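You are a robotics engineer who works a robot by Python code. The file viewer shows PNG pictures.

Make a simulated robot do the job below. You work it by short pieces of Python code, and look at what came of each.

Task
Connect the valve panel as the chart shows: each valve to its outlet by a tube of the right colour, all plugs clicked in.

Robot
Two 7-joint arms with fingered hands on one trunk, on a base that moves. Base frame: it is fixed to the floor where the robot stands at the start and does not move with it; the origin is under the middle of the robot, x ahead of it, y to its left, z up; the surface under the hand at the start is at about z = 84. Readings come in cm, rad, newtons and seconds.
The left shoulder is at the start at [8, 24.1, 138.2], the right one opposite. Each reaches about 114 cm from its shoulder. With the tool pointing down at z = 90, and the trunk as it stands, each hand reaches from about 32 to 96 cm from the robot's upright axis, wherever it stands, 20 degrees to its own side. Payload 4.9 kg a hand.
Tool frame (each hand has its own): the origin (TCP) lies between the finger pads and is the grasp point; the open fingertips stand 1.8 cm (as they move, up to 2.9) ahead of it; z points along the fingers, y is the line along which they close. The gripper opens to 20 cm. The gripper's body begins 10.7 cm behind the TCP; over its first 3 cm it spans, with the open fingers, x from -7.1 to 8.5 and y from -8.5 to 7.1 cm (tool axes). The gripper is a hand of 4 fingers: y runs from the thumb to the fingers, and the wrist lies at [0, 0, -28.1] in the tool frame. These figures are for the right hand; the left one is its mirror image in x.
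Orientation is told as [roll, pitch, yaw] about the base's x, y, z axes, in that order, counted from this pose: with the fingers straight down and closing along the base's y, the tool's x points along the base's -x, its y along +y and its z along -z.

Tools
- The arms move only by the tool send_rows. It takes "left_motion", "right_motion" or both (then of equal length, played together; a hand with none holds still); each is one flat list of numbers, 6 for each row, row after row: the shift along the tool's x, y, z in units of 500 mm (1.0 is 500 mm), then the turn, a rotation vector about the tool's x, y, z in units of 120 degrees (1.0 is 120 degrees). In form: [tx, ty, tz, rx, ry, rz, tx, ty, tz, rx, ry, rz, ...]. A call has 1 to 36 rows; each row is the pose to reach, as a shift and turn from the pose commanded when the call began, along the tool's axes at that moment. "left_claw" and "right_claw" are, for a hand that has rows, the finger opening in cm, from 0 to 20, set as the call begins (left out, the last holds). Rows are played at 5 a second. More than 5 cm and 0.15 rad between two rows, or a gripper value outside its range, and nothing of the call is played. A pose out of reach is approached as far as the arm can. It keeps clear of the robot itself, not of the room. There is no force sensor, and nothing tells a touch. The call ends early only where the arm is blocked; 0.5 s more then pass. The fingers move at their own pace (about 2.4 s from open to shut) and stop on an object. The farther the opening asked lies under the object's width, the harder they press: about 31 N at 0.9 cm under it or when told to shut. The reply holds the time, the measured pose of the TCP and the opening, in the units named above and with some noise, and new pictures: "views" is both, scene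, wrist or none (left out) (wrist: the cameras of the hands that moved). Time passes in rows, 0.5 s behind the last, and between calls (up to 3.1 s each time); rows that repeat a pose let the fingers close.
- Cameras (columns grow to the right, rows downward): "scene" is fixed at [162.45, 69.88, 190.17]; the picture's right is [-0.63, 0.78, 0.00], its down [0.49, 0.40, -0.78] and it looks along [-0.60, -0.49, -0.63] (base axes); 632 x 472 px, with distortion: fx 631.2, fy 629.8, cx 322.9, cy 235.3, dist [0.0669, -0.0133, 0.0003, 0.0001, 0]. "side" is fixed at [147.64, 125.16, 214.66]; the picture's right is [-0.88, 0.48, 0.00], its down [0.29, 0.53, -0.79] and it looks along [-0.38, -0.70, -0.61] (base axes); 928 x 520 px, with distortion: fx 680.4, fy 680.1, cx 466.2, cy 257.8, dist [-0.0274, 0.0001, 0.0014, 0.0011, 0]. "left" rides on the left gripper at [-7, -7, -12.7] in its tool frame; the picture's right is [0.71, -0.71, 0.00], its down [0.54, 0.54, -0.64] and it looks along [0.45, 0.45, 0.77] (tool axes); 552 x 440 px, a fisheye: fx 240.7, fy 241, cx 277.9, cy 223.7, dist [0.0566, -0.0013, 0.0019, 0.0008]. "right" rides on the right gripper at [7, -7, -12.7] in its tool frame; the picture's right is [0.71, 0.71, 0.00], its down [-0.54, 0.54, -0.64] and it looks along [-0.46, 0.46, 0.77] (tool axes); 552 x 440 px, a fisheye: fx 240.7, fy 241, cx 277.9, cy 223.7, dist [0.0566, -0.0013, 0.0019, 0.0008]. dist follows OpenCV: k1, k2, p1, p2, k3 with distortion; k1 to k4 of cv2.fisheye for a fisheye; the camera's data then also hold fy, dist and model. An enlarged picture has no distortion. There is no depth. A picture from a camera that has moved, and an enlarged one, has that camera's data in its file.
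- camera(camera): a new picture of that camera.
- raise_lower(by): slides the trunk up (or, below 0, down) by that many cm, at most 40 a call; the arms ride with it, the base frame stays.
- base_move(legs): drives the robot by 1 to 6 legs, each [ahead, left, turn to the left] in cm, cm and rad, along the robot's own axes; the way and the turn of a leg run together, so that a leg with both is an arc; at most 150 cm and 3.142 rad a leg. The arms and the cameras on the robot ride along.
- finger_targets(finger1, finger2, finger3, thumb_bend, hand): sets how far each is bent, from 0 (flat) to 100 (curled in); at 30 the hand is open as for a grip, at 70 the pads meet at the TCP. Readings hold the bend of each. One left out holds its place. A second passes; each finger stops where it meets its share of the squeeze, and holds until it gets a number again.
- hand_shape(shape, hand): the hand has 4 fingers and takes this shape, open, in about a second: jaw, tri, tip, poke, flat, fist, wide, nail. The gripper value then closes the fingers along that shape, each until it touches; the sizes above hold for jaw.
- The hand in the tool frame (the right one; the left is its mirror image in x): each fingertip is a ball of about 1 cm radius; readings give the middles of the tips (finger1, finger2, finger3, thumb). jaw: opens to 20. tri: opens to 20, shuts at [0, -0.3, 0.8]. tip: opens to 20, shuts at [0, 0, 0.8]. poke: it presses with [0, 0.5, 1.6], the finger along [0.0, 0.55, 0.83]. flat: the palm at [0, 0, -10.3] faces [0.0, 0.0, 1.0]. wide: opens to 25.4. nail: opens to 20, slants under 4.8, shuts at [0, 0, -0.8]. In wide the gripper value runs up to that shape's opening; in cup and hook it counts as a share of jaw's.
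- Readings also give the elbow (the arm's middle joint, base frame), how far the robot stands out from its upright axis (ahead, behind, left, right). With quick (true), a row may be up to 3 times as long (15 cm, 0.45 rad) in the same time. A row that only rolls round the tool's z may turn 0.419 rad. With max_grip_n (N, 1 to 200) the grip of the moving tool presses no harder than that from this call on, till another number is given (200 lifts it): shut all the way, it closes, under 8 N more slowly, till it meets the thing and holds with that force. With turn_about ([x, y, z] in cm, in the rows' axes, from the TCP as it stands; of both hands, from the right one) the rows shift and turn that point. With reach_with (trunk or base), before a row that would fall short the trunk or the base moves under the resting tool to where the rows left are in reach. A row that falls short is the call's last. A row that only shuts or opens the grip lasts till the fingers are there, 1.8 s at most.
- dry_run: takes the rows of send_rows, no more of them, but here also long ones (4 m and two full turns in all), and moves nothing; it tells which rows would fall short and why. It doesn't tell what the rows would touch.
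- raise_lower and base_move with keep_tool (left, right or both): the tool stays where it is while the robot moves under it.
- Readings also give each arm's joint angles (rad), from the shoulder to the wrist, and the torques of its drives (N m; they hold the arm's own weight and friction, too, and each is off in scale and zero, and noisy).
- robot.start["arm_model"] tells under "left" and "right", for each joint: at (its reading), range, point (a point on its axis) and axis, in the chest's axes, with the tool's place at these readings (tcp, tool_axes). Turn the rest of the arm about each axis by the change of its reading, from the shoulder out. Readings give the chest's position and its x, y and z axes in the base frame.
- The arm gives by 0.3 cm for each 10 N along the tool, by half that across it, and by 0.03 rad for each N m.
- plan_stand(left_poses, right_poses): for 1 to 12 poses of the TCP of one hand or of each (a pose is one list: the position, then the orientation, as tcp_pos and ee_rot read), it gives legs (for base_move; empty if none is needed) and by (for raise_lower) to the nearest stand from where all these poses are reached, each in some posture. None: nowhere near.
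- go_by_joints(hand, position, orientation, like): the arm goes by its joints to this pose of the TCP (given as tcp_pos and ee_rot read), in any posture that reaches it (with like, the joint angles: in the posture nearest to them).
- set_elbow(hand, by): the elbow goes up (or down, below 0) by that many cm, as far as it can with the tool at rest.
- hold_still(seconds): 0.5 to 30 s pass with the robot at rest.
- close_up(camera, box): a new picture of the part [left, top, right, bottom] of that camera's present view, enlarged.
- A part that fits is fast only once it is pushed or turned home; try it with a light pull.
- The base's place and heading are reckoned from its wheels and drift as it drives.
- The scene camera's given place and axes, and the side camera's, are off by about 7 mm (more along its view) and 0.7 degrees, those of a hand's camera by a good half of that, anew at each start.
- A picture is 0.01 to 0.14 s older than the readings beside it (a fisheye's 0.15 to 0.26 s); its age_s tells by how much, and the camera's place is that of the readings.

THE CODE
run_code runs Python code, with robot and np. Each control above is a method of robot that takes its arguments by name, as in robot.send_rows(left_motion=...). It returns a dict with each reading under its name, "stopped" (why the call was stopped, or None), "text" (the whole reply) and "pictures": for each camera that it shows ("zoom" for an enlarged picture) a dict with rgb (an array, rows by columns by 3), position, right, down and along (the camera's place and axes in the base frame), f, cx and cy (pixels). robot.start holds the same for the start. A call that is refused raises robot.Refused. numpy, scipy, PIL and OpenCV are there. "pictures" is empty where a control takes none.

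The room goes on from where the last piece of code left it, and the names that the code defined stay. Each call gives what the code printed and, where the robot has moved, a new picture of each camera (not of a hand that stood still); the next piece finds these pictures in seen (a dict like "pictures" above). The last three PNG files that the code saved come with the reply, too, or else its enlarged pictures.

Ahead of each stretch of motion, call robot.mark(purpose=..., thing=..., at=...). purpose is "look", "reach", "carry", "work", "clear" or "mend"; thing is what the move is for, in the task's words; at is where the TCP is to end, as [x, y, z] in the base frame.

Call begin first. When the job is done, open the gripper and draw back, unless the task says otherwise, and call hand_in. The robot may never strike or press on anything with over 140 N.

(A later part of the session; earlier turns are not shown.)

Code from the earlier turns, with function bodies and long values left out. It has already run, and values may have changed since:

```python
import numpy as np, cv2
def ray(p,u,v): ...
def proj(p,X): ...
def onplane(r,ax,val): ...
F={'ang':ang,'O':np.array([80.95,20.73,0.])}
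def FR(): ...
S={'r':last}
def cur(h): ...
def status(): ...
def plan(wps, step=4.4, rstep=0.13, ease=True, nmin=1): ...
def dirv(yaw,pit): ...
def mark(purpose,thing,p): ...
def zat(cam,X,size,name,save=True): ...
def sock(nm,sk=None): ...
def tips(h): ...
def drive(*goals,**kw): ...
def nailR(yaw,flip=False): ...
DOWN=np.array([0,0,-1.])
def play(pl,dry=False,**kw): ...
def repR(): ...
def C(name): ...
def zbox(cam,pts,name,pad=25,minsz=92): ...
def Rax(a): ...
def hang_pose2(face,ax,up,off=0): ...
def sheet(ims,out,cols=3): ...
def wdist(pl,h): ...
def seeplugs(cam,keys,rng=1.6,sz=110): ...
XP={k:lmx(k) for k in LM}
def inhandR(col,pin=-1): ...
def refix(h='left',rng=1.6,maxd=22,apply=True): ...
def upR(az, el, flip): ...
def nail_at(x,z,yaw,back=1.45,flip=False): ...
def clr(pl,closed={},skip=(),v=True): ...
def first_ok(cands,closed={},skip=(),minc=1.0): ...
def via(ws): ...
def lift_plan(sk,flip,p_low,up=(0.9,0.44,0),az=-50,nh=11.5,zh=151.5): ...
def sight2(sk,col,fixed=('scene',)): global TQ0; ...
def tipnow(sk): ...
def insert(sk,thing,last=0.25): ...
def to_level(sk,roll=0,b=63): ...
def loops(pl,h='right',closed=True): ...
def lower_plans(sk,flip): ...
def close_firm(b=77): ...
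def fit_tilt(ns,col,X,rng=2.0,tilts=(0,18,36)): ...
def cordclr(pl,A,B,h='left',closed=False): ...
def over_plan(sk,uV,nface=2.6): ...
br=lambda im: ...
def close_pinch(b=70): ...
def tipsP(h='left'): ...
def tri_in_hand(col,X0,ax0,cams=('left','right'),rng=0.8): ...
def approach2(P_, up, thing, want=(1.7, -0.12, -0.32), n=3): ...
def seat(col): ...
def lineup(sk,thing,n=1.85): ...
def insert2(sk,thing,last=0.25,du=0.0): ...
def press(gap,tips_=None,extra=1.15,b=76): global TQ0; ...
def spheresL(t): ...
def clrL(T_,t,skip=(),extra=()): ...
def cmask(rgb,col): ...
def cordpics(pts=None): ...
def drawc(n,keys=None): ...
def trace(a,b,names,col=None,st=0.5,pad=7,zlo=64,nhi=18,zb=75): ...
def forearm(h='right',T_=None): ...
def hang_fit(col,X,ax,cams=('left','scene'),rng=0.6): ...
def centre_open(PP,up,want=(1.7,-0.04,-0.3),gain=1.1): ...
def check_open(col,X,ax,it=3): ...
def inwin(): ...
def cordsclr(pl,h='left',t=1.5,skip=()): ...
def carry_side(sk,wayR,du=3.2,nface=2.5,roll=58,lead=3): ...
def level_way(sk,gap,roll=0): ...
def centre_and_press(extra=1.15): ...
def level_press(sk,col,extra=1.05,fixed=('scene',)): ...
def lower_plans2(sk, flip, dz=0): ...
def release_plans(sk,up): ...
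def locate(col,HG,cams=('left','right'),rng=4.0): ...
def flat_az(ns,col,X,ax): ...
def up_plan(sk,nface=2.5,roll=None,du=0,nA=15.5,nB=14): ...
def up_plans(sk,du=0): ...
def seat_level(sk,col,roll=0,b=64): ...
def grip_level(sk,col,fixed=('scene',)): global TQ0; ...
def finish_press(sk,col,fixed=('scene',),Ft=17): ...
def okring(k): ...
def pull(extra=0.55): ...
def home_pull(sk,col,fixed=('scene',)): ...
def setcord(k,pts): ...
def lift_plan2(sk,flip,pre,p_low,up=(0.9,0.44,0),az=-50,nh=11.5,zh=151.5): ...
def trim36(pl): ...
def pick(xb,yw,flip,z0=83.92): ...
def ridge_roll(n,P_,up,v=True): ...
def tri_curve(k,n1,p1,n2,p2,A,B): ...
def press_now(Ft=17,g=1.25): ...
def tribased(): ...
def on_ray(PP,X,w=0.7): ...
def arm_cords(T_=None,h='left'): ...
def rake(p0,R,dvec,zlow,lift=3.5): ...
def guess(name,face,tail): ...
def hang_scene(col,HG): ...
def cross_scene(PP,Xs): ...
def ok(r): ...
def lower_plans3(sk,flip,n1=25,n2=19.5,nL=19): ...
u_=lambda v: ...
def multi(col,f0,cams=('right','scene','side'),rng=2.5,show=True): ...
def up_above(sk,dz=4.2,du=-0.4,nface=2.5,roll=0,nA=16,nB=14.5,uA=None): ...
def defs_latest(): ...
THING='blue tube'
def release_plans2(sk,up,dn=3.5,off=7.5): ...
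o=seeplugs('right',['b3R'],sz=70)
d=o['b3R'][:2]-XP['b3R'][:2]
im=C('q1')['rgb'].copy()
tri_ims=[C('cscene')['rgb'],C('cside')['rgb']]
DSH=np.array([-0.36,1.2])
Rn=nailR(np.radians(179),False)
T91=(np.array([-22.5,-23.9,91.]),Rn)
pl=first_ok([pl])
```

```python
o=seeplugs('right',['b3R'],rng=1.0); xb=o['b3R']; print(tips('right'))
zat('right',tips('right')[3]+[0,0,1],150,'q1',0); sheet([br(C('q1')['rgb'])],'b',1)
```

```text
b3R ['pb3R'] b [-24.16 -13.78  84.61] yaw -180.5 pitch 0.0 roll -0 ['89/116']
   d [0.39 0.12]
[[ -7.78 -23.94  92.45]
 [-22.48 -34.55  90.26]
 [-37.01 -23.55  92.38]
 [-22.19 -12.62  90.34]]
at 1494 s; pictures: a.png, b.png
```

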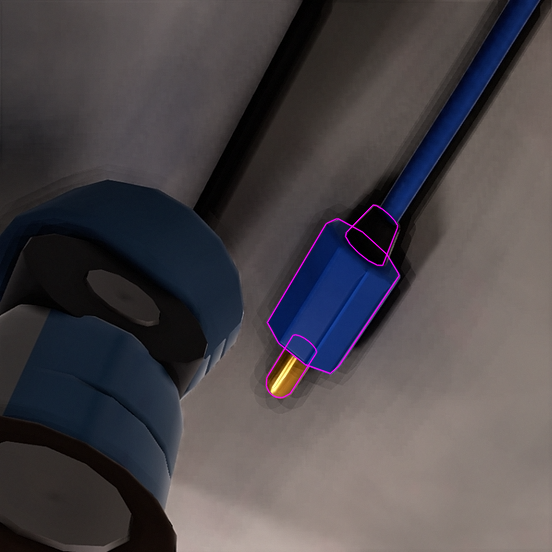

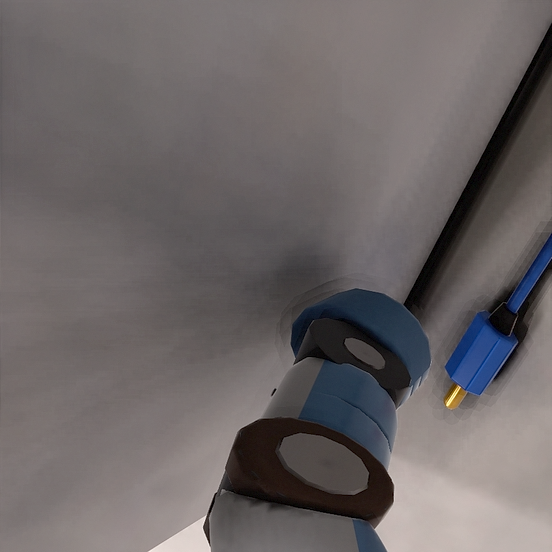

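```python
for q in ((418,308),(551,52)): print('foot',onplane(ray(C('q1'),*q),2,83.85))
for q in ((404,300),(548,28)): print('face',onplane(ray(C('q1'),*q),2,84.25))
for z_ in (90.3,91.3):
    print(z_,[onplane(ray(C('q1'),*q),2,z_)[:2].round(2).tolist() for q in ((291,345),(300,315),(330,293),(360,288),(400,305),(428,345),(425,380))])
tp=tips('right')[3]; im=br(C('q1')['rgb']).copy()
for r_,z_ in ((1.0,0),(1.0,1.0)):
    q=proj(C('q1'),tp+np.array([[r_*np.cos(a),r_*np.sin(a),z_] for a in np.linspace(0,6.3,40)])); cv2.polylines(im,[q.astype(np.int32)],False,(255,0,255) if z_==0 else (0,255,255),1)
sheet([cv2.resize(im,None,fx=1.6,fy=1.6)],'a',1)
```

```text
foot [-23.43 -11.21  83.85]
foot [-14.58 -11.27  83.85]
face [-23.37 -10.84  84.25]
face [-14.27 -11.07  84.25]
90.3 [[-23.88, -10.81], [-22.95, -10.77], [-21.9, -11.17], [-21.26, -11.67], [-20.91, -12.55], [-21.3, -13.47], [-22.21, -13.79]]
91.3 [[-23.22, -11.22], [-22.35, -11.19], [-21.38, -11.56], [-20.78, -12.03], [-20.47, -12.84], [-20.82, -13.69], [-21.67, -13.99]]
at 1494 s; pictures: a.png
```

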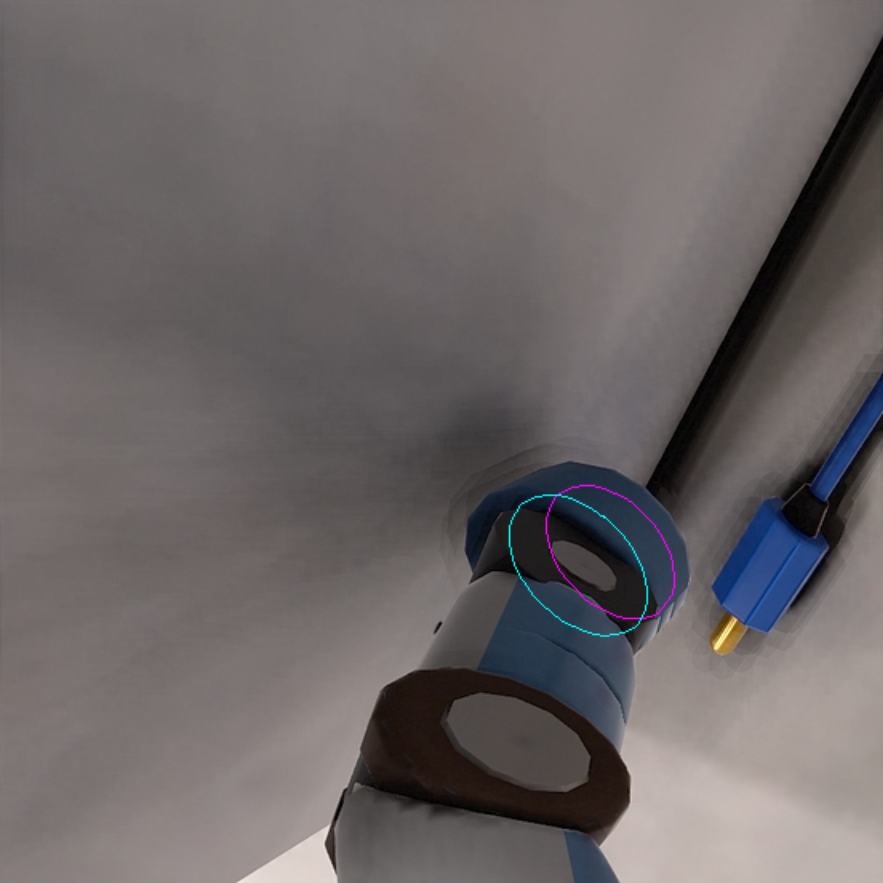

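```python
pl=rake([-22.26,-23.52],Rn,[0.9,-9.8],85.78)
pl['right']=[(np.array([-22.26,-23.52,89.8]),Rn)]+pl['right']; print(wdist(pl,'right').max()); pl=first_ok([pl],minc=-0.5)
if pl: mark('work',THING,[-21.4,-33.3,86]); play(pl); repR(); forearm()
```

```text
80.0
rows 19 every row is in reach
right table 1.7 (row 4, at [ 0.   2.3 -0.8]); panel 3.7 (row 0, at [  7.   -7.  -12.7]); blocks 5.2 (row 0, at [  7.   -7.  -12.7])
candidate 0
tcp [-21.38 -31.94  89.36] err [0.1  0.08 0.08] tips z [90.72 88.55 90.65 88.59] [  0.03  10.83   0.83   0.01 -11.11   0.75] open 19.92 tq [-1.52 36.14 12.67  4.34  0.07  0.01  0.01]
forearm axis to ['panel 17.7', 'blocks 15.8', 'chart 17.4'] elbow [-48.6   -0.42 122.74]
at 1498 s; pictures: scene, right, side
```

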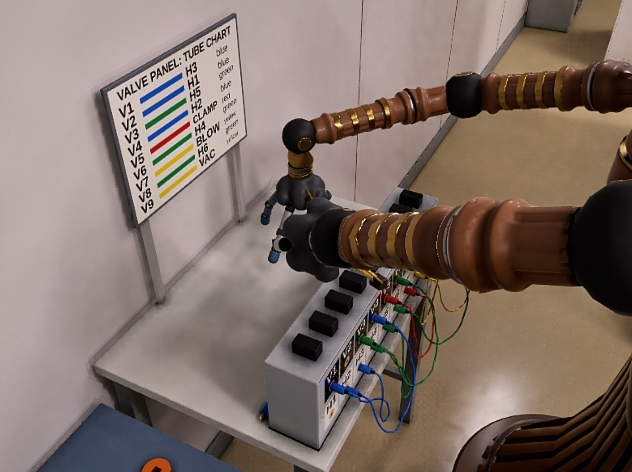

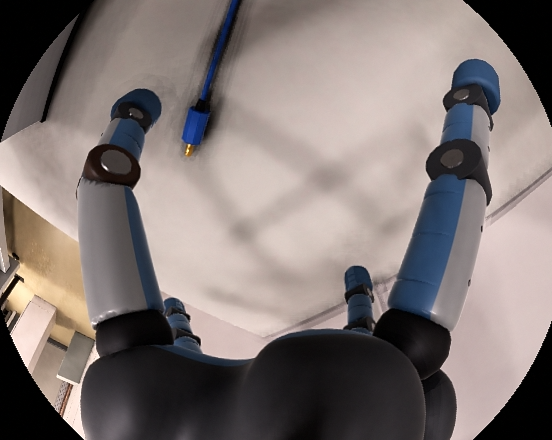

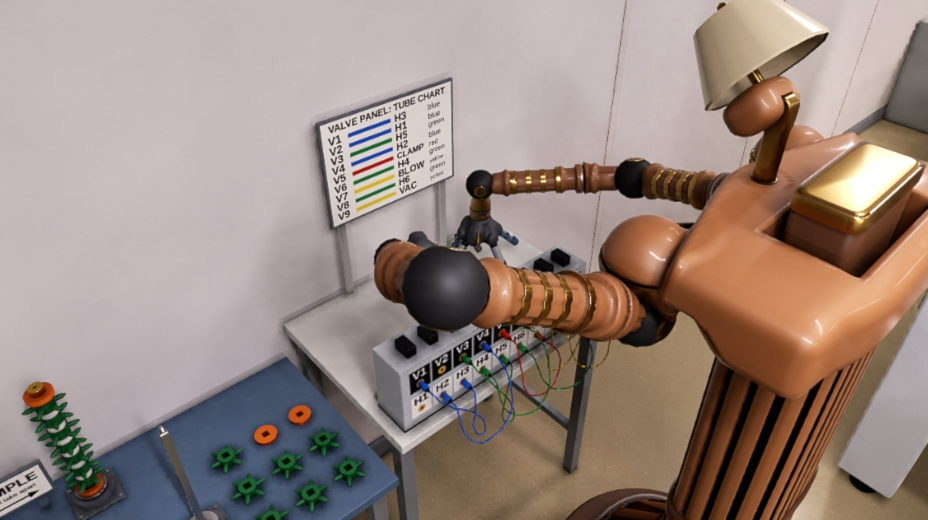

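```python
zat('right',[-22,-23.5,84.6],150,'a',0); sheet([br(C('a')['rgb'])],'a',1)
```

```text
at 1498 s; pictures: a.png
```

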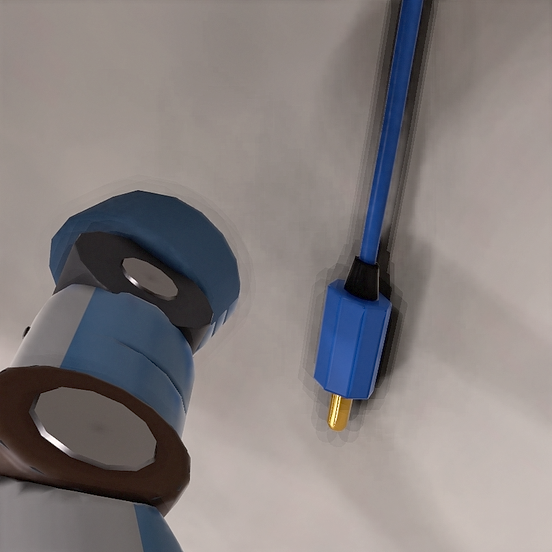

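```python
XP['b3R']=guess('a',(343,382),(360,298)); print(XP['b3R']); o=seeplugs('right',['b3R'],rng=0.8); xb=o['b3R']; XP['b3R']=xb.copy(); YW=xb[3]%(2*np.pi); print(np.degrees(YW))
for yw_ in (YW,YW-np.radians(4)):
    T_=nail_at(xb,83.9,yw_); clr({'right':[T_]}); print('side tip',T_[0]+T_[1]@[14.65,0,-1.4],'camera',T_[0]+T_[1]@[7,-7,-12.7]); forearm(T_=T_)
```

```text
[-22.93 -24.43  84.61  -2.8    0.     0.  ]
b3R ['pb3R'] b [-22.98 -24.46  84.61] yaw -158.7 pitch 0.0 roll -0 ['88/135']
   d [-0.06 -0.03]
201.2763849187244
right table -0.1 (row 0, at [ 0.   2.3 -0.8]); panel 2.0 (row 0, at [  7.   -7.  -12.7]); blocks 6.4 (row 0, at [  7.   -7.  -12.7])
side tip [ -7.98 -18.62  85.3 ] camera [-17.65 -14.87  96.6 ]
forearm axis to ['panel 13.0', 'blocks 10.8', 'chart 25.4'] elbow [-48.6   -0.42 122.74]
right table -0.1 (row 0, at [ 0.   2.3 -0.8]); panel 2.3 (row 0, at [  7.   -7.  -12.7]); blocks 6.6 (row 0, at [  7.   -7.  -12.7])
side tip [ -7.64 -19.58  85.3 ] camera [-17.02 -15.17  96.6 ]
forearm axis to ['panel 13.0', 'blocks 10.8', 'chart 25.4'] elbow [-48.6   -0.42 122.74]
at 1498 s; pictures: a.png
```

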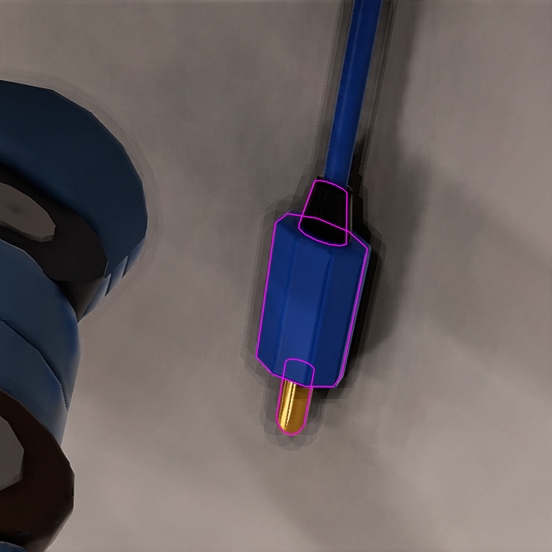

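```python
YW=np.radians(200)
pl=plan({'right':[nail_at(xb,88.3,YW)]},step=0.8,nmin=12); pl=first_ok([pl])
if pl: mark('reach',THING,nail_at(xb,84.1,YW)[0]); play(pl,right_claw=2.8); repR(); forearm()
```

```text
rows 12 every row is in reach
right panel 2.1 (row 11, at [  7.   -7.  -12.7]); blocks 3.8 (row 11, at [  7.   -7.  -12.7]); table 4.2 (row 11, at [ 0.   2.3 -0.8])
candidate 0
tcp [-21.61 -23.68  88.36] err [0.02 0.26 0.06] tips z [89.72 89.13 89.65 89.14] [-0.03  2.56 -0.77  0.05 -2.98 -0.78] open 4.17 tq [-0.39 31.72 13.15  4.59 -0.1  -0.03  0.12]
forearm axis to ['panel 14.8', 'blocks 12.5', 'chart 25.7'] elbow [-54.56   2.3  120.57]
at 1501 s; pictures: scene, right, side
```

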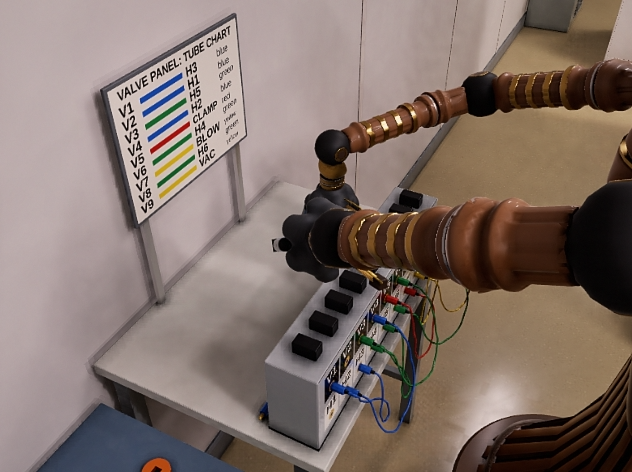

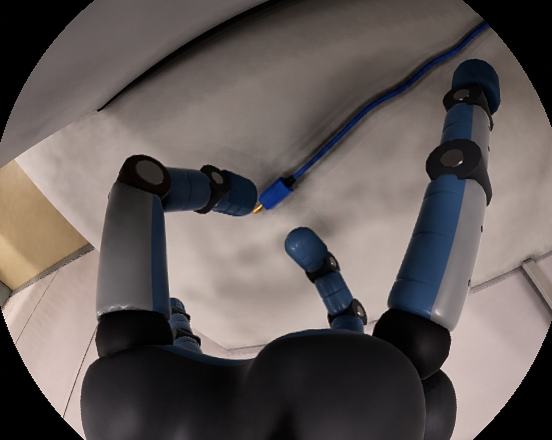

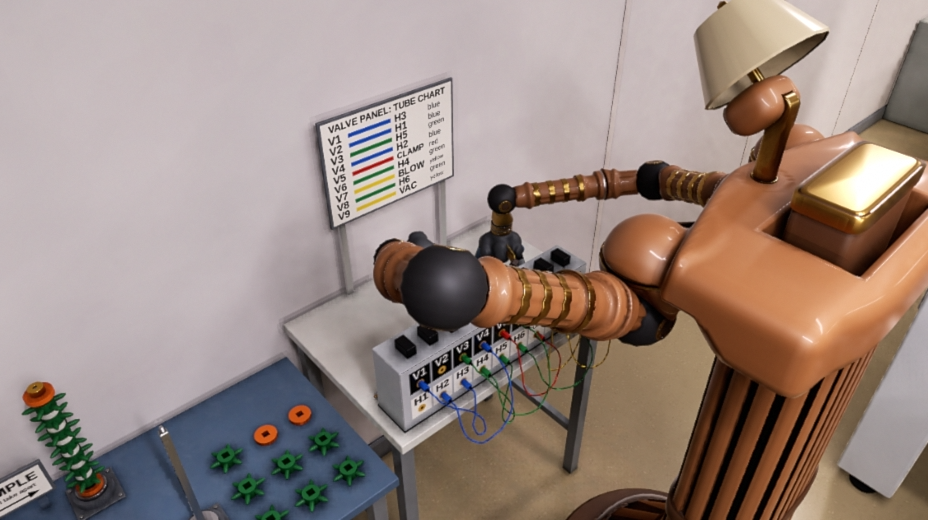

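```python
o=seeplugs('right',['b3R'],rng=0.6); print(o['b3R']-xb); repR()
```

```text
b3R ['pb3R'] b [-23.04 -24.47  84.61] yaw -159.3 pitch 0.1 roll -0 ['121/137']
   d [-0.06 -0.01]
[-0.06 -0.01  0.   -0.01  0.    0.  ]
tcp [-21.61 -23.68  88.36] err [0.02 0.26 0.06] tips z [89.72 89.13 89.65 89.14] [-0.03  2.56 -0.77  0.05 -2.98 -0.78] open 4.17 tq [-0.39 31.72 13.15  4.59 -0.1  -0.03  0.12]
at 1501 s; pictures: a.png
```

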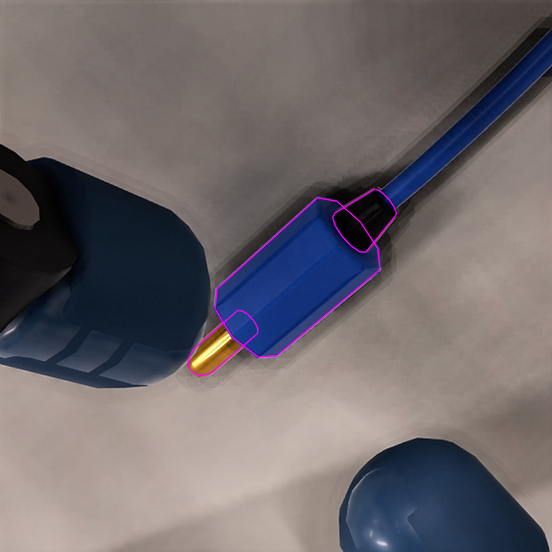

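```python
xb=(xb+o['b3R'])/2; xb2=xb.copy(); xb2[:3]+=0.15*dirv(xb[3],0)
okp=pick(xb2,YW,False,z0=83.86); print(okp)
```

```text
tcp [-21.89 -23.93  84.02] err [-0.08  0.2   0.16] tips z [85.05 84.94 85.15 84.91] [ 0.02  2.36 -0.92 -0.03 -2.34 -0.89] open 2.86 tq [-2.07 29.46 10.59  3.27 -0.34  0.22  0.06]
miss [-0.09  0.08  0.16]
tcp [-21.85 -23.96  84.03] err [-0.04  0.18  0.17] tips z [85.11 84.92 85.19 84.75] [ 0.02  1.71 -0.89 -0.01 -1.61 -0.72] open 1.44 tq [-0.89 28.95 10.32  3.64 -0.3   0.02  0.08]
tcp [-21.77 -24.17  86.99] err [ 0.04 -0.04 -0.07] tips z [86.68 87.78 86.61 87.72] [ 0.05  1.61 -0.79  0.   -1.46 -0.73] open 1.06 tq [-1.65 32.56 13.58  4.26 -0.03  0.02  0.1 ]
True
at 1505 s; pictures: scene, right, side
```

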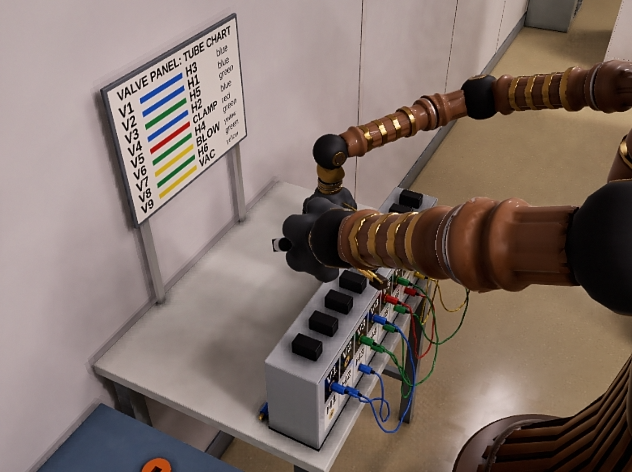

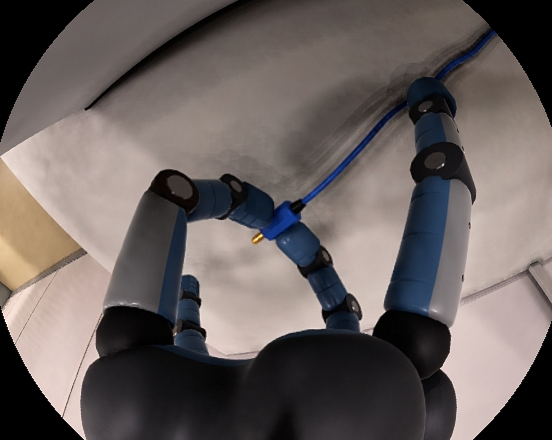

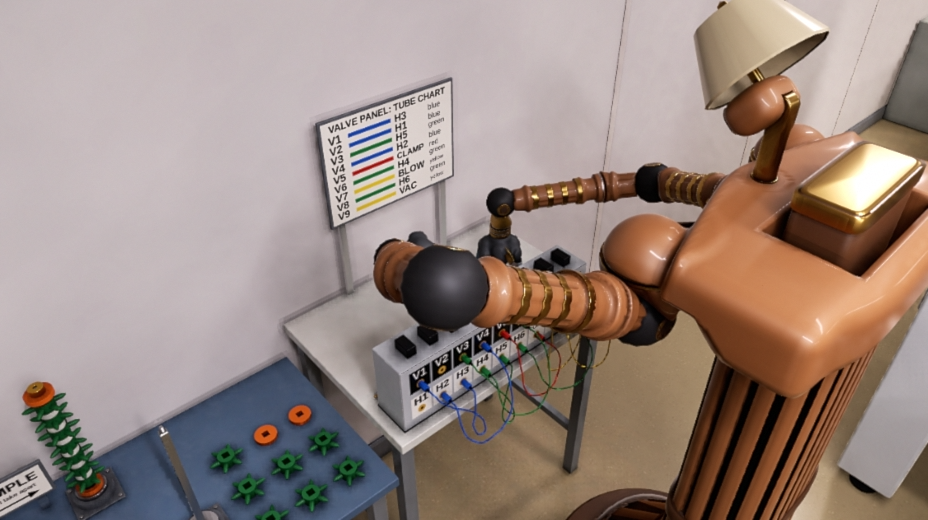

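```python
sheet([br(inhandR('b',pin=-1))],'a')
far=XP['b3L'][:3]
WW=[(np.array([-19.5,-27,95.5]),upR(205,80,False)),(np.array([-12.5,-30.5,110.]),upR(-120,56,False)),(np.array([-3,-33,120.]),upR(-88,37,False)),(np.array([5,-34,125.]),upR(-65,28,False))]
pl=plan({'right':WW}); print(len(pl['right']),wdist(pl,'right'),[round(float(np.linalg.norm(p-far)),1) for p,_ in pl['right']])
pl2={'right':pl['right'],'left':[cur('left')]*len(pl['right'])}; clr(pl2,{'right':True})
for T_ in pl['right'][::4]: forearm(T_=T_)
pl=first_ok([pl],{'right':True},minc=0.5)
```

```text
plug centre in tool [ 0.13  0.04 -0.64] axis [-1.   -0.03 -0.07] open 1.06 tips [ 0.05  1.61 -0.79  0.   -1.46 -0.73]
18 [71. 71. 71. 71. 70. 70. 69. 68. 67. 66. 65. 64. 63. 62. 62. 61. 62. 62.] [51.8, 51.6, 51.5, 51.4, 51.4, 51.5, 51.5, 51.5, 51.6, 51.6, 51.6, 51.6, 51.6, 51.5, 51.5, 51.4, 51.3, 51.3]
right panel 2.7 (row 0, at [  7.   -7.  -12.7]); blocks 4.3 (row 0, at [  7.   -7.  -12.7]); table 4.6 (row 0, at [12.6  0.  -1. ])
left blocks 11.8 (row 0, at [ 0.  -4.5 -5. ]); panel 15.6 (row 0, at [ 0.  -4.5 -5. ]); V1 22.1 (row 0, at [ 0.  -4.5 -5. ])
hands 12.5 (row 17)
forearm axis to ['panel 15.1', 'blocks 12.7', 'chart 24.8'] elbow [-54.05   2.41 120.  ]
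forearm axis to ['panel 20.4', 'blocks 17.2', 'chart 26.8'] elbow [-54.05   2.41 120.  ]
forearm axis to ['panel 22.0', 'blocks 19.0', 'chart 33.0'] elbow [-54.05   2.41 120.  ]
forearm axis to ['panel 22.8', 'blocks 20.0', 'chart 38.2'] elbow [-54.05   2.41 120.  ]
forearm axis to ['panel 23.5', 'blocks 20.8', 'chart 38.1'] elbow [-54.05   2.41 120.  ]
rows 18 every row is in reach
right panel 2.7 (row 0, at [  7.   -7.  -12.7]); blocks 4.3 (row 0, at [  7.   -7.  -12.7]); table 4.6 (row 0, at [12.6  0.  -1. ])
candidate 0
at 1505 s; pictures: scene, side, a.png
```

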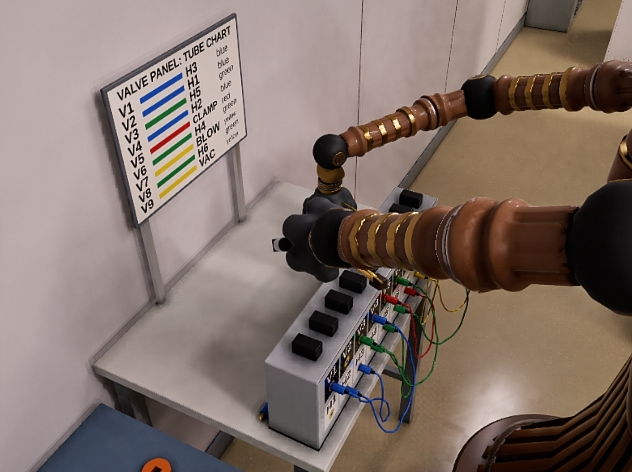

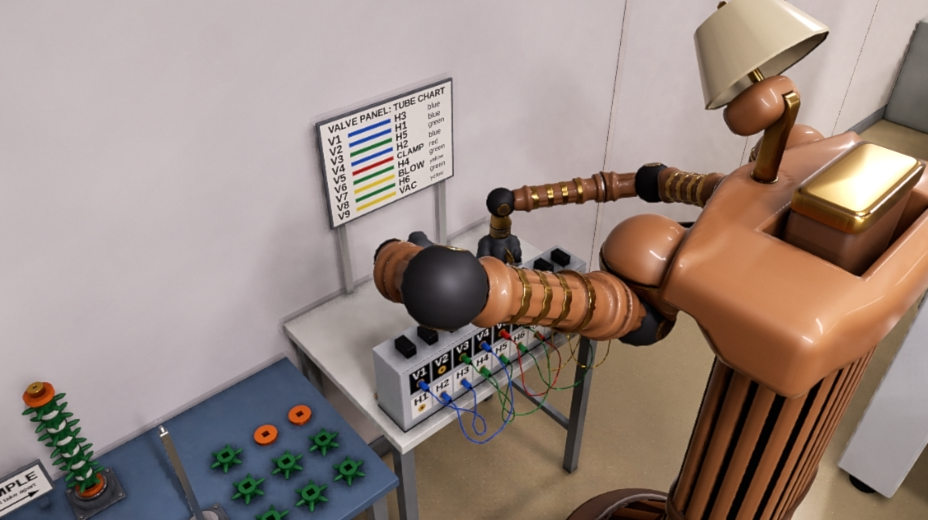

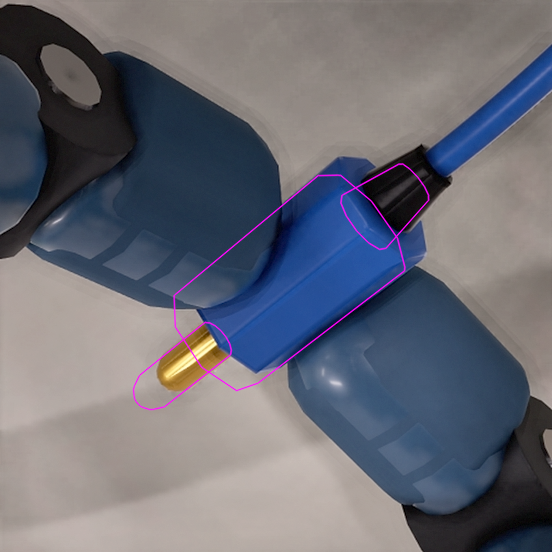

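```python
mark('carry',THING,WW[-1][0]); play(pl,right_claw=0,max_grip_n=12); repR()
if 0.8<S['r']['right_opening']<1.7:
    r=drive([11.5,71,np.radians(-90)],keep_tool='right'); print(r.get('stopped')); status(); repR()
```

```text
tcp [  4.94 -33.88 124.97] err [-0.06  0.12 -0.03] tips z [114.34 125.39 134.89 125.32] [-0.04  1.43 -0.81  0.05 -1.29 -0.84] open 1.03 tq [-0.93 32.18 15.8  -2.46 -1.74  0.38 -0.01]
None
t 1516.5 base [11.71 70.49] -89.8 chest z 137.76
left tcp [ 41.62  11.36 121.14] err [0. 0. 0.] [0. 0. 0.] elbow [ 74.03  57.36 160.67] q [ 1.53  2.13 -1.89  2.27 -0.15  0.31  1.79] bend [64.0, 100.0, 64.0, 93.0]
right tcp [  4.93 -34.8  125.14] err [0. 0. 0.] [0. 0. 0.] elbow [-29.03  21.86 146.2 ] q [ 0.48  1.79 -1.88  1.26  1.15 -0.37 -0.74] bend [25.0, 73.0, 26.0, 63.0]
tcp [  4.93 -34.8  125.14] err [0. 0. 0.] tips z [114.5  125.56 135.07 125.49] [-0.04  1.43 -0.81  0.05 -1.29 -0.84] open 1.03 tq [-0.96 38.49 14.35 -5.28 -0.7   1.27  0.  ]
at 1517 s; pictures: scene, right, left, side
```

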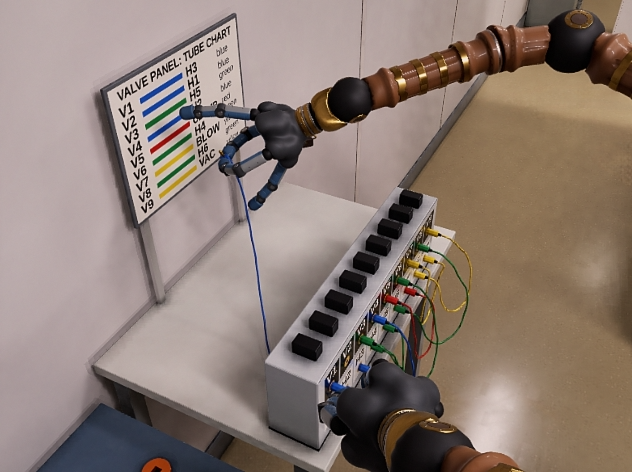

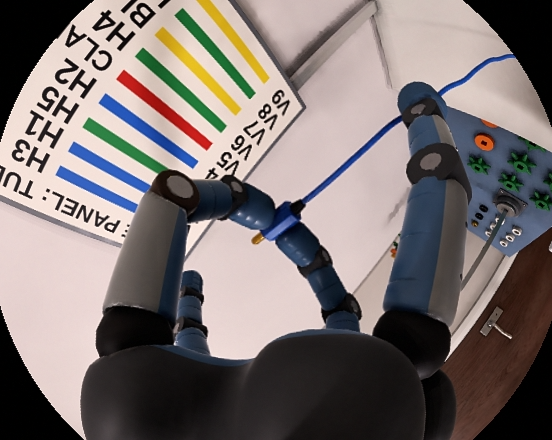

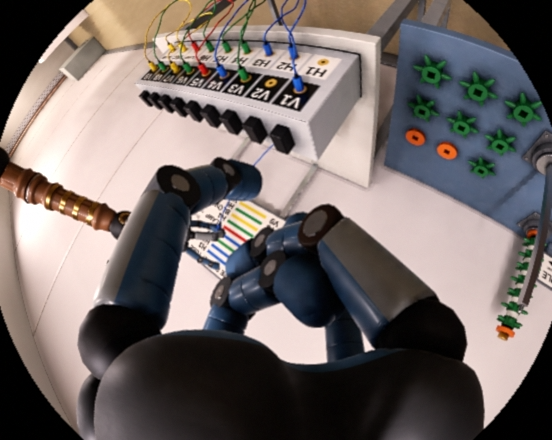

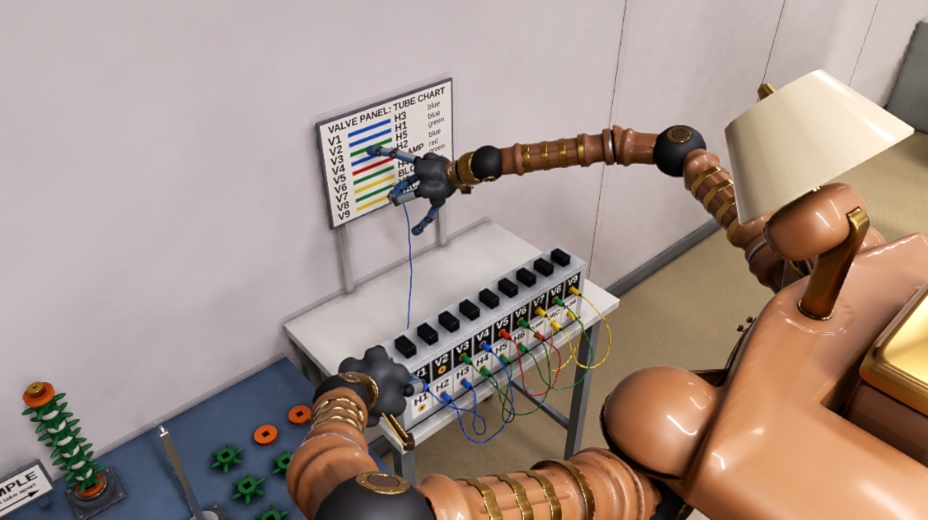

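```python
F['O']=F['O']-FR()@np.array([DSH[0],DSH[1],0]); im=refix(maxd=36); im=refix(maxd=36)
imr=inhandR('b',pin=-1); sheet([im,br(imr)],'a',2)
UPH=np.array([0.8,0.6,0]); pl,HG=lift_plan('V2',False,(14,-31),UPH); print(len(pl['left']),wdist(pl,'right').max(),wdist(pl,'left').min())
pl=first_ok([pl],{'right':True})
if pl: cordsclr(pl,t=2.75)
print([T_[0].round(0).tolist() for T_ in pl['right'][::2]]); print(F)
```

```text
left [('V1', 38), ('V2', 43), ('H1', 60), ('V3', 36), ('H2', 29), ('V4', 33), ('H3', 33)] shift [ 0.12  0.13 -0.24] rot [-0.12  0.31 -0.21] res 1.5
true - reckoned [ 0.31 -0.02 -0.33]
left [('V1', 38), ('V2', 44), ('H1', 60), ('V3', 38), ('H2', 29), ('V4', 33), ('H3', 37)] shift [-0.16  0.16 -0.23] rot [-0.13  0.3  -0.23] res 1.5
true - reckoned [ 0.04  0.01 -0.32]
plug centre in tool [-0.03  0.15 -0.43] axis [-0.99 -0.12  0.03] open 1.03 tips [-0.04  1.43 -0.81  0.05 -1.29 -0.84]
panel clearance of the hanging plug 8.0 hang [18.65 13.08 99.98]
31 77.0 38.0
rows 31 every row is in reach
right chart 10.1 (row 0, at [-12.6   0.   -1. ]); wall 15.3 (row 0, at [-12.6   0.   -1. ]); blocks 18.1 (row 0, at [10.1  0.  -5. ])
left V1 10.5 (row 30, at [4.  0.  0.9]); panel 12.2 (row 28, at [ 6.   0.  -1.2]); blocks 14.0 (row 26, at [4.  0.  0.9])
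hands 26.4 (row 30)
candidate 0
left to cords: []
[[5.0, -34.0, 126.0], [7.0, -33.0, 128.0], [10.0, -32.0, 132.0], [12.0, -32.0, 139.0], [14.0, -31.0, 146.0], [15.0, -30.0, 154.0], [15.0, -28.0, 161.0], [16.0, -24.0, 166.0], [16.0, -18.0, 169.0], [17.0, -10.0, 170.0], [18.0, -3.0, 169.0], [19.0, 4.0, 167.0], [20.0, 9.0, 162.0], [20.0, 11.0, 157.0], [20.0, 11.0, 153.0], [20.0, 11.0, 152.0]]
{'ang': np.float64(0.21149873615257966), 'O': array([78.57, 18.74,  0.  ])}
at 1517 s; pictures: scene, side, a.png
```

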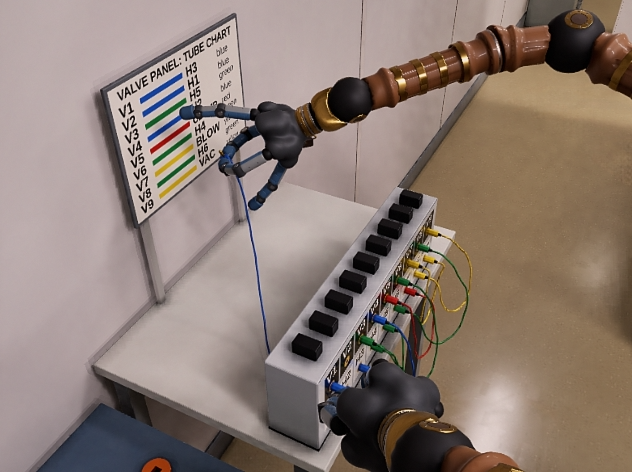

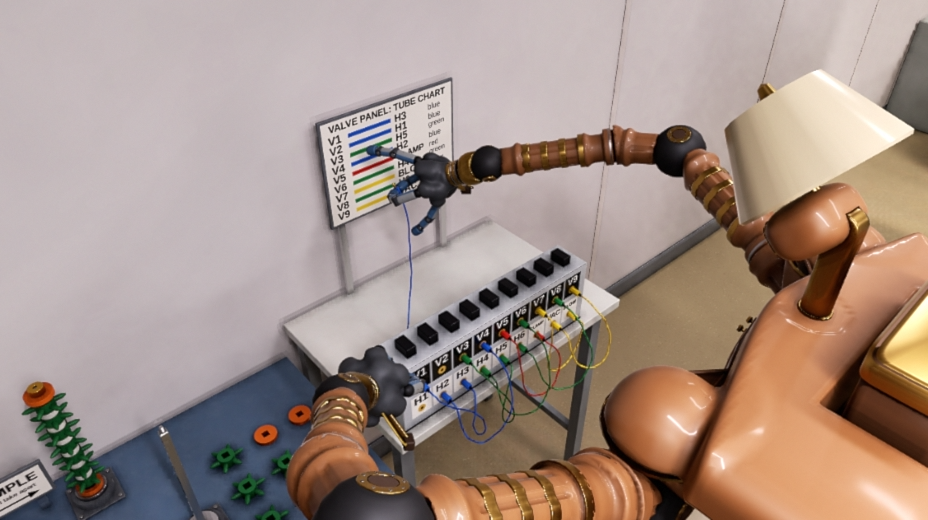

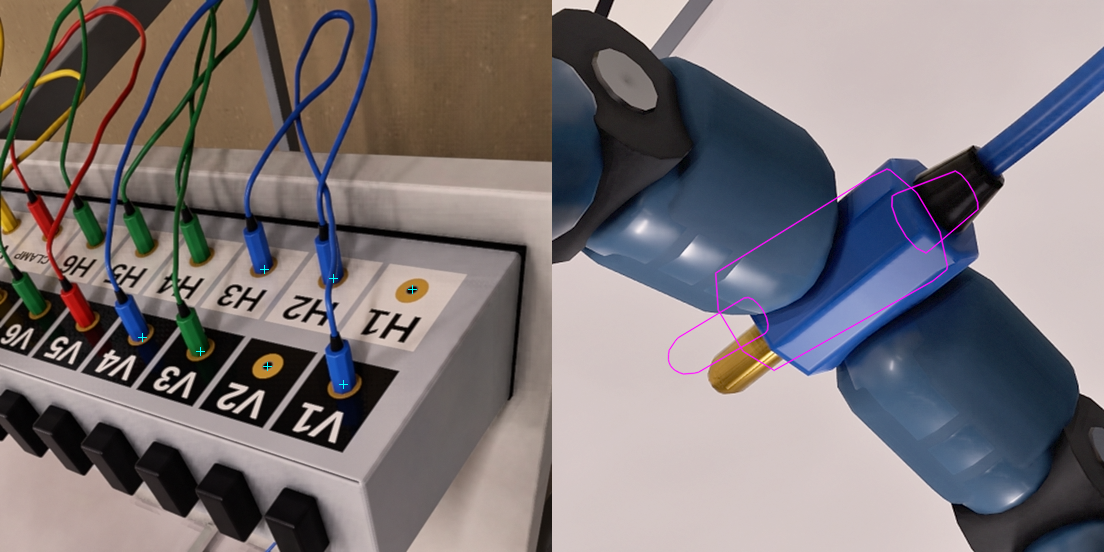

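```python
mark('carry',THING,pl['right'][-1][0]); play(pl); status(); repR()
```

```text
t 1524.2 base [11.69 71.67] -89.8 chest z 138.1
left tcp [ 25.75  18.32 102.12] err [ 0.14  0.02 -0.17] [ 0.19 -0.15 -0.1 ] elbow [ 73.48  40.82 146.7 ] q [ 1.09  1.83 -2.31  2.44 -0.23 -0.37  1.67] bend [64.0, 100.0, 64.0, 92.0]
right tcp [ 20.13  11.52 151.39] err [ 0.15  0.02 -0.11] [ 0.05 -0.06  0.23] elbow [-37.23  27.61 148.21] q [ 0.69  1.76 -1.04  2.38  0.9  -1.18 -0.35] bend [25.0, 73.0, 26.0, 63.0]
tcp [ 20.13  11.52 151.39] err [ 0.15  0.02 -0.11] tips z [139.91 151.64 162.44 151.56] [-0.04  1.43 -0.81  0.05 -1.29 -0.84] open 1.02 tq [-1.38 23.38 12.36 -6.63 -1.87  0.87 -0.04]
at 1525 s; pictures: scene, right, left, side
```

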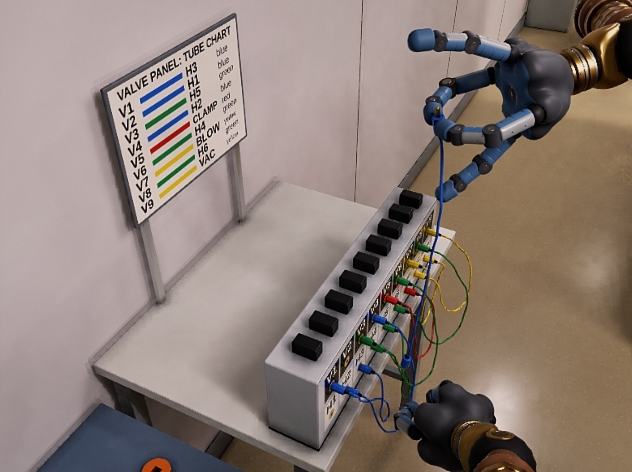

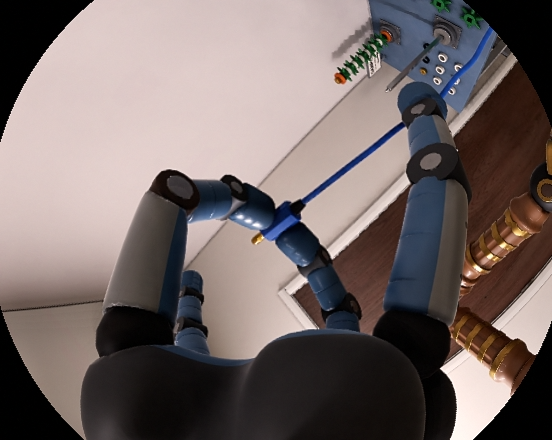

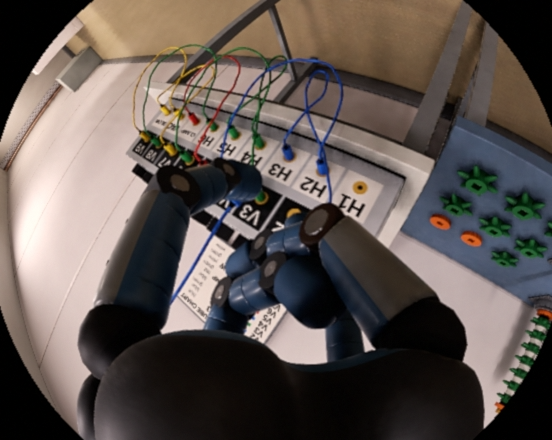

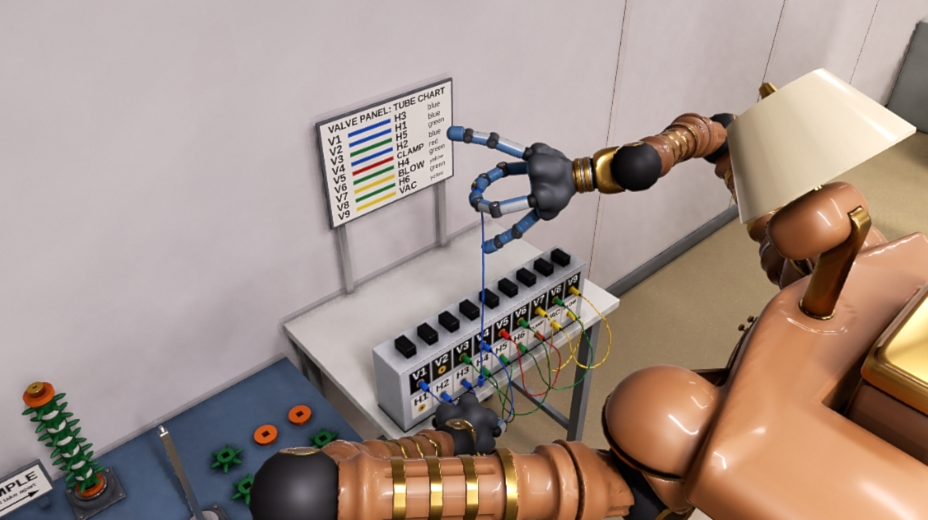

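```python
refix(); X,R_,az=hang_fit('b',HG,DOWN,rng=2.5); print(X,az); ridge_roll('wscene',(X,R_),UPH)
```

```text
left [('V2', 29), ('H1', 60), ('H2', 30), ('V3', 34), ('H3', 35), ('H4', 33)] shift [-0.09 -0.16  0.03] rot [-0.14  0.05 -0.19] res 1.5
true - reckoned [-0.01 -0.48 -0.18]
['wleft'] [19.28 13.15 99.01] axis [ 0.05 -0.03 -1.  ] d [-0.07 -0.14  0.19] [-5.6  1.7 -3. ] ['54/152']
['wscene'] [19.15 13.68 99.35] axis [ 0.01 -0.04 -1.  ] d [ 0.05  0.05 -0.07] [ 3.   2.1 -0.8] ['98/115']
tri [19.34 13.58 99.23] [0.25 0.25]
axis [ 0.07  0.   -1.  ] flat normals at az 9 +45k [np.int64(61), np.int64(59), np.int64(53)]
left only left face from pinch (ax,left,up) [ 2.51  0.11 -7.29] axis left/up deg [-2.3  2.8]
tri left face from pinch (ax,left,up) [ 2.42  0.23 -6.9 ] axis left/up deg [-2.3  2.8]
[19.52 13.47 99.11] 8.5220350905131
ridges [-1.08, -0.96, -0.47, 0.2, 0.51] sides [-0.9   0.76]
flats off by [(20, np.float64(0.191)), (-22, np.float64(0.188)), (21, np.float64(0.187)), (22, np.float64(0.187))] flat az 17
at 1528 s; pictures: a.png
```

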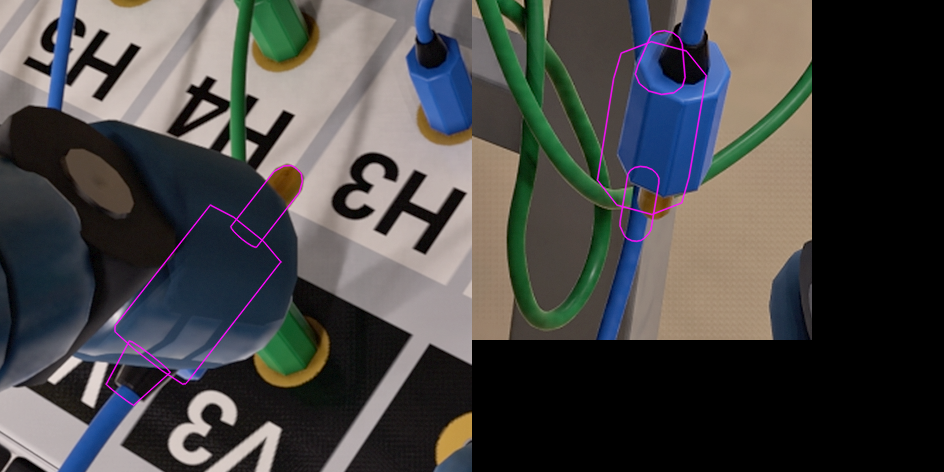

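```python
for i in range(2):
    Xm,fs=multi('b',(np.array([19.1,13.5,99.3]),Rax(DOWN)),cams=('scene','side'),rng=1.5,show=(i==1))
import shutil; shutil.copy('a.png','c.png')
X,R_=hang_scene('b',Xm); ro,fl=ridge_roll('wscene',(X,R_),UPH); ridge_roll('wside',fs['side'],UPH)
```

```text
scene 88 [19.08 13.66 99.26] [ 0.02 -0.04 -1.  ] az 40
side 75 [18.99 13.66 99.22] [ 0.01 -0.05 -1.  ] az 44
tri [18.97 13.63 99.16] [0.02 0.02]
scene 87 [19.07 13.66 99.26] [ 0.02 -0.04 -1.  ] az 40
side 75 [18.99 13.66 99.22] [ 0.01 -0.04 -1.  ] az 44
tri [18.97 13.63 99.15] [0.02 0.02]
scene [18.96 13.63 99.11] [ 0.02 -0.04 -1.  ] s -1.6 score 6.1 -> [ 19.93  13.88 100.35]
ridges [-0.77, -0.66, -0.17, 0.49, 0.8] sides [-0.67  0.8 ]
flats off by [(-14, np.float64(0.224)), (-15, np.float64(0.224)), (-13, np.float64(0.222)), (-16, np.float64(0.221))] flat az 51
ridges [-0.73, -0.32, -0.21, 0.29, 0.75] sides [-0.73  0.75]
flats off by [(-10, np.float64(0.209)), (-11, np.float64(0.204)), (-9, np.float64(0.196)), (-12, np.float64(0.184))] flat az 47
at 1528 s; pictures: c.png, a.png
```

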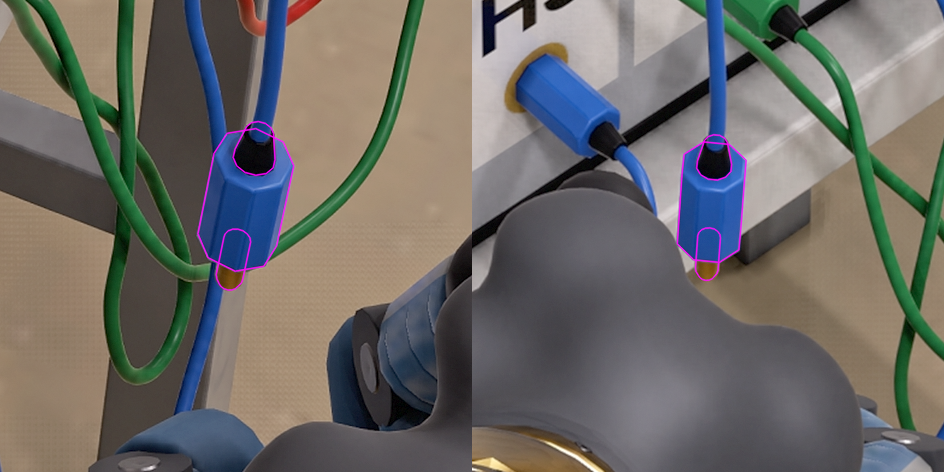

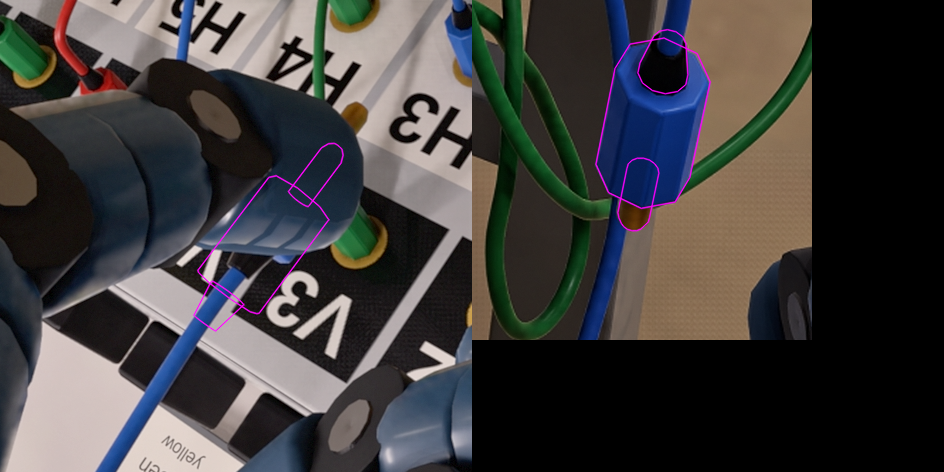

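```python
X=np.array([19.05,13.45,99.1]); ax=u_(np.array([0.02,-0.04,-1.])); UPH=np.array([np.cos(np.radians(46)),np.sin(np.radians(46)),0]); fsn=fs['scene']
T1=hang_pose2(X,ax,UPH,2.8); pl=plan({'left':[T1]},step=2.5); pl=first_ok([pl]); cordsclr(pl,t=2.75); print(wdist(pl,'left'))
if pl: mark('reach',THING,T1[0]); play(pl); status()
```

```text
rows 4 every row is in reach
left V1 8.5 (row 3, at [4.  0.  0.9]); panel 11.3 (row 3, at [ 6.   0.  -1.2]); blocks 12.8 (row 3, at [ 6.   0.  -1.2])
candidate 0
left to cords: []
[37. 37. 36. 36.]
t 1529.1 base [11.68 71.18] -89.8 chest z 138.05
left tcp [ 21.6   16.06 101.14] err [ 0.16  0.01 -0.22] [ 0.01 -0.24 -0.  ] elbow [ 69.54  33.88 143.05] q [ 0.93  1.75 -2.32  2.48 -0.15 -0.74  1.69] bend [64.0, 100.0, 64.0, 93.0]
right tcp [ 20.1   11.07 151.4 ] err [ 0.13  0.05 -0.1 ] [ 0.05 -0.06  0.23] elbow [-37.24  27.12 148.21] q [ 0.69  1.76 -1.04  2.38  0.9  -1.18 -0.35] bend [25.0, 73.0, 26.0, 63.0]
at 1529 s; pictures: scene, left, side
```

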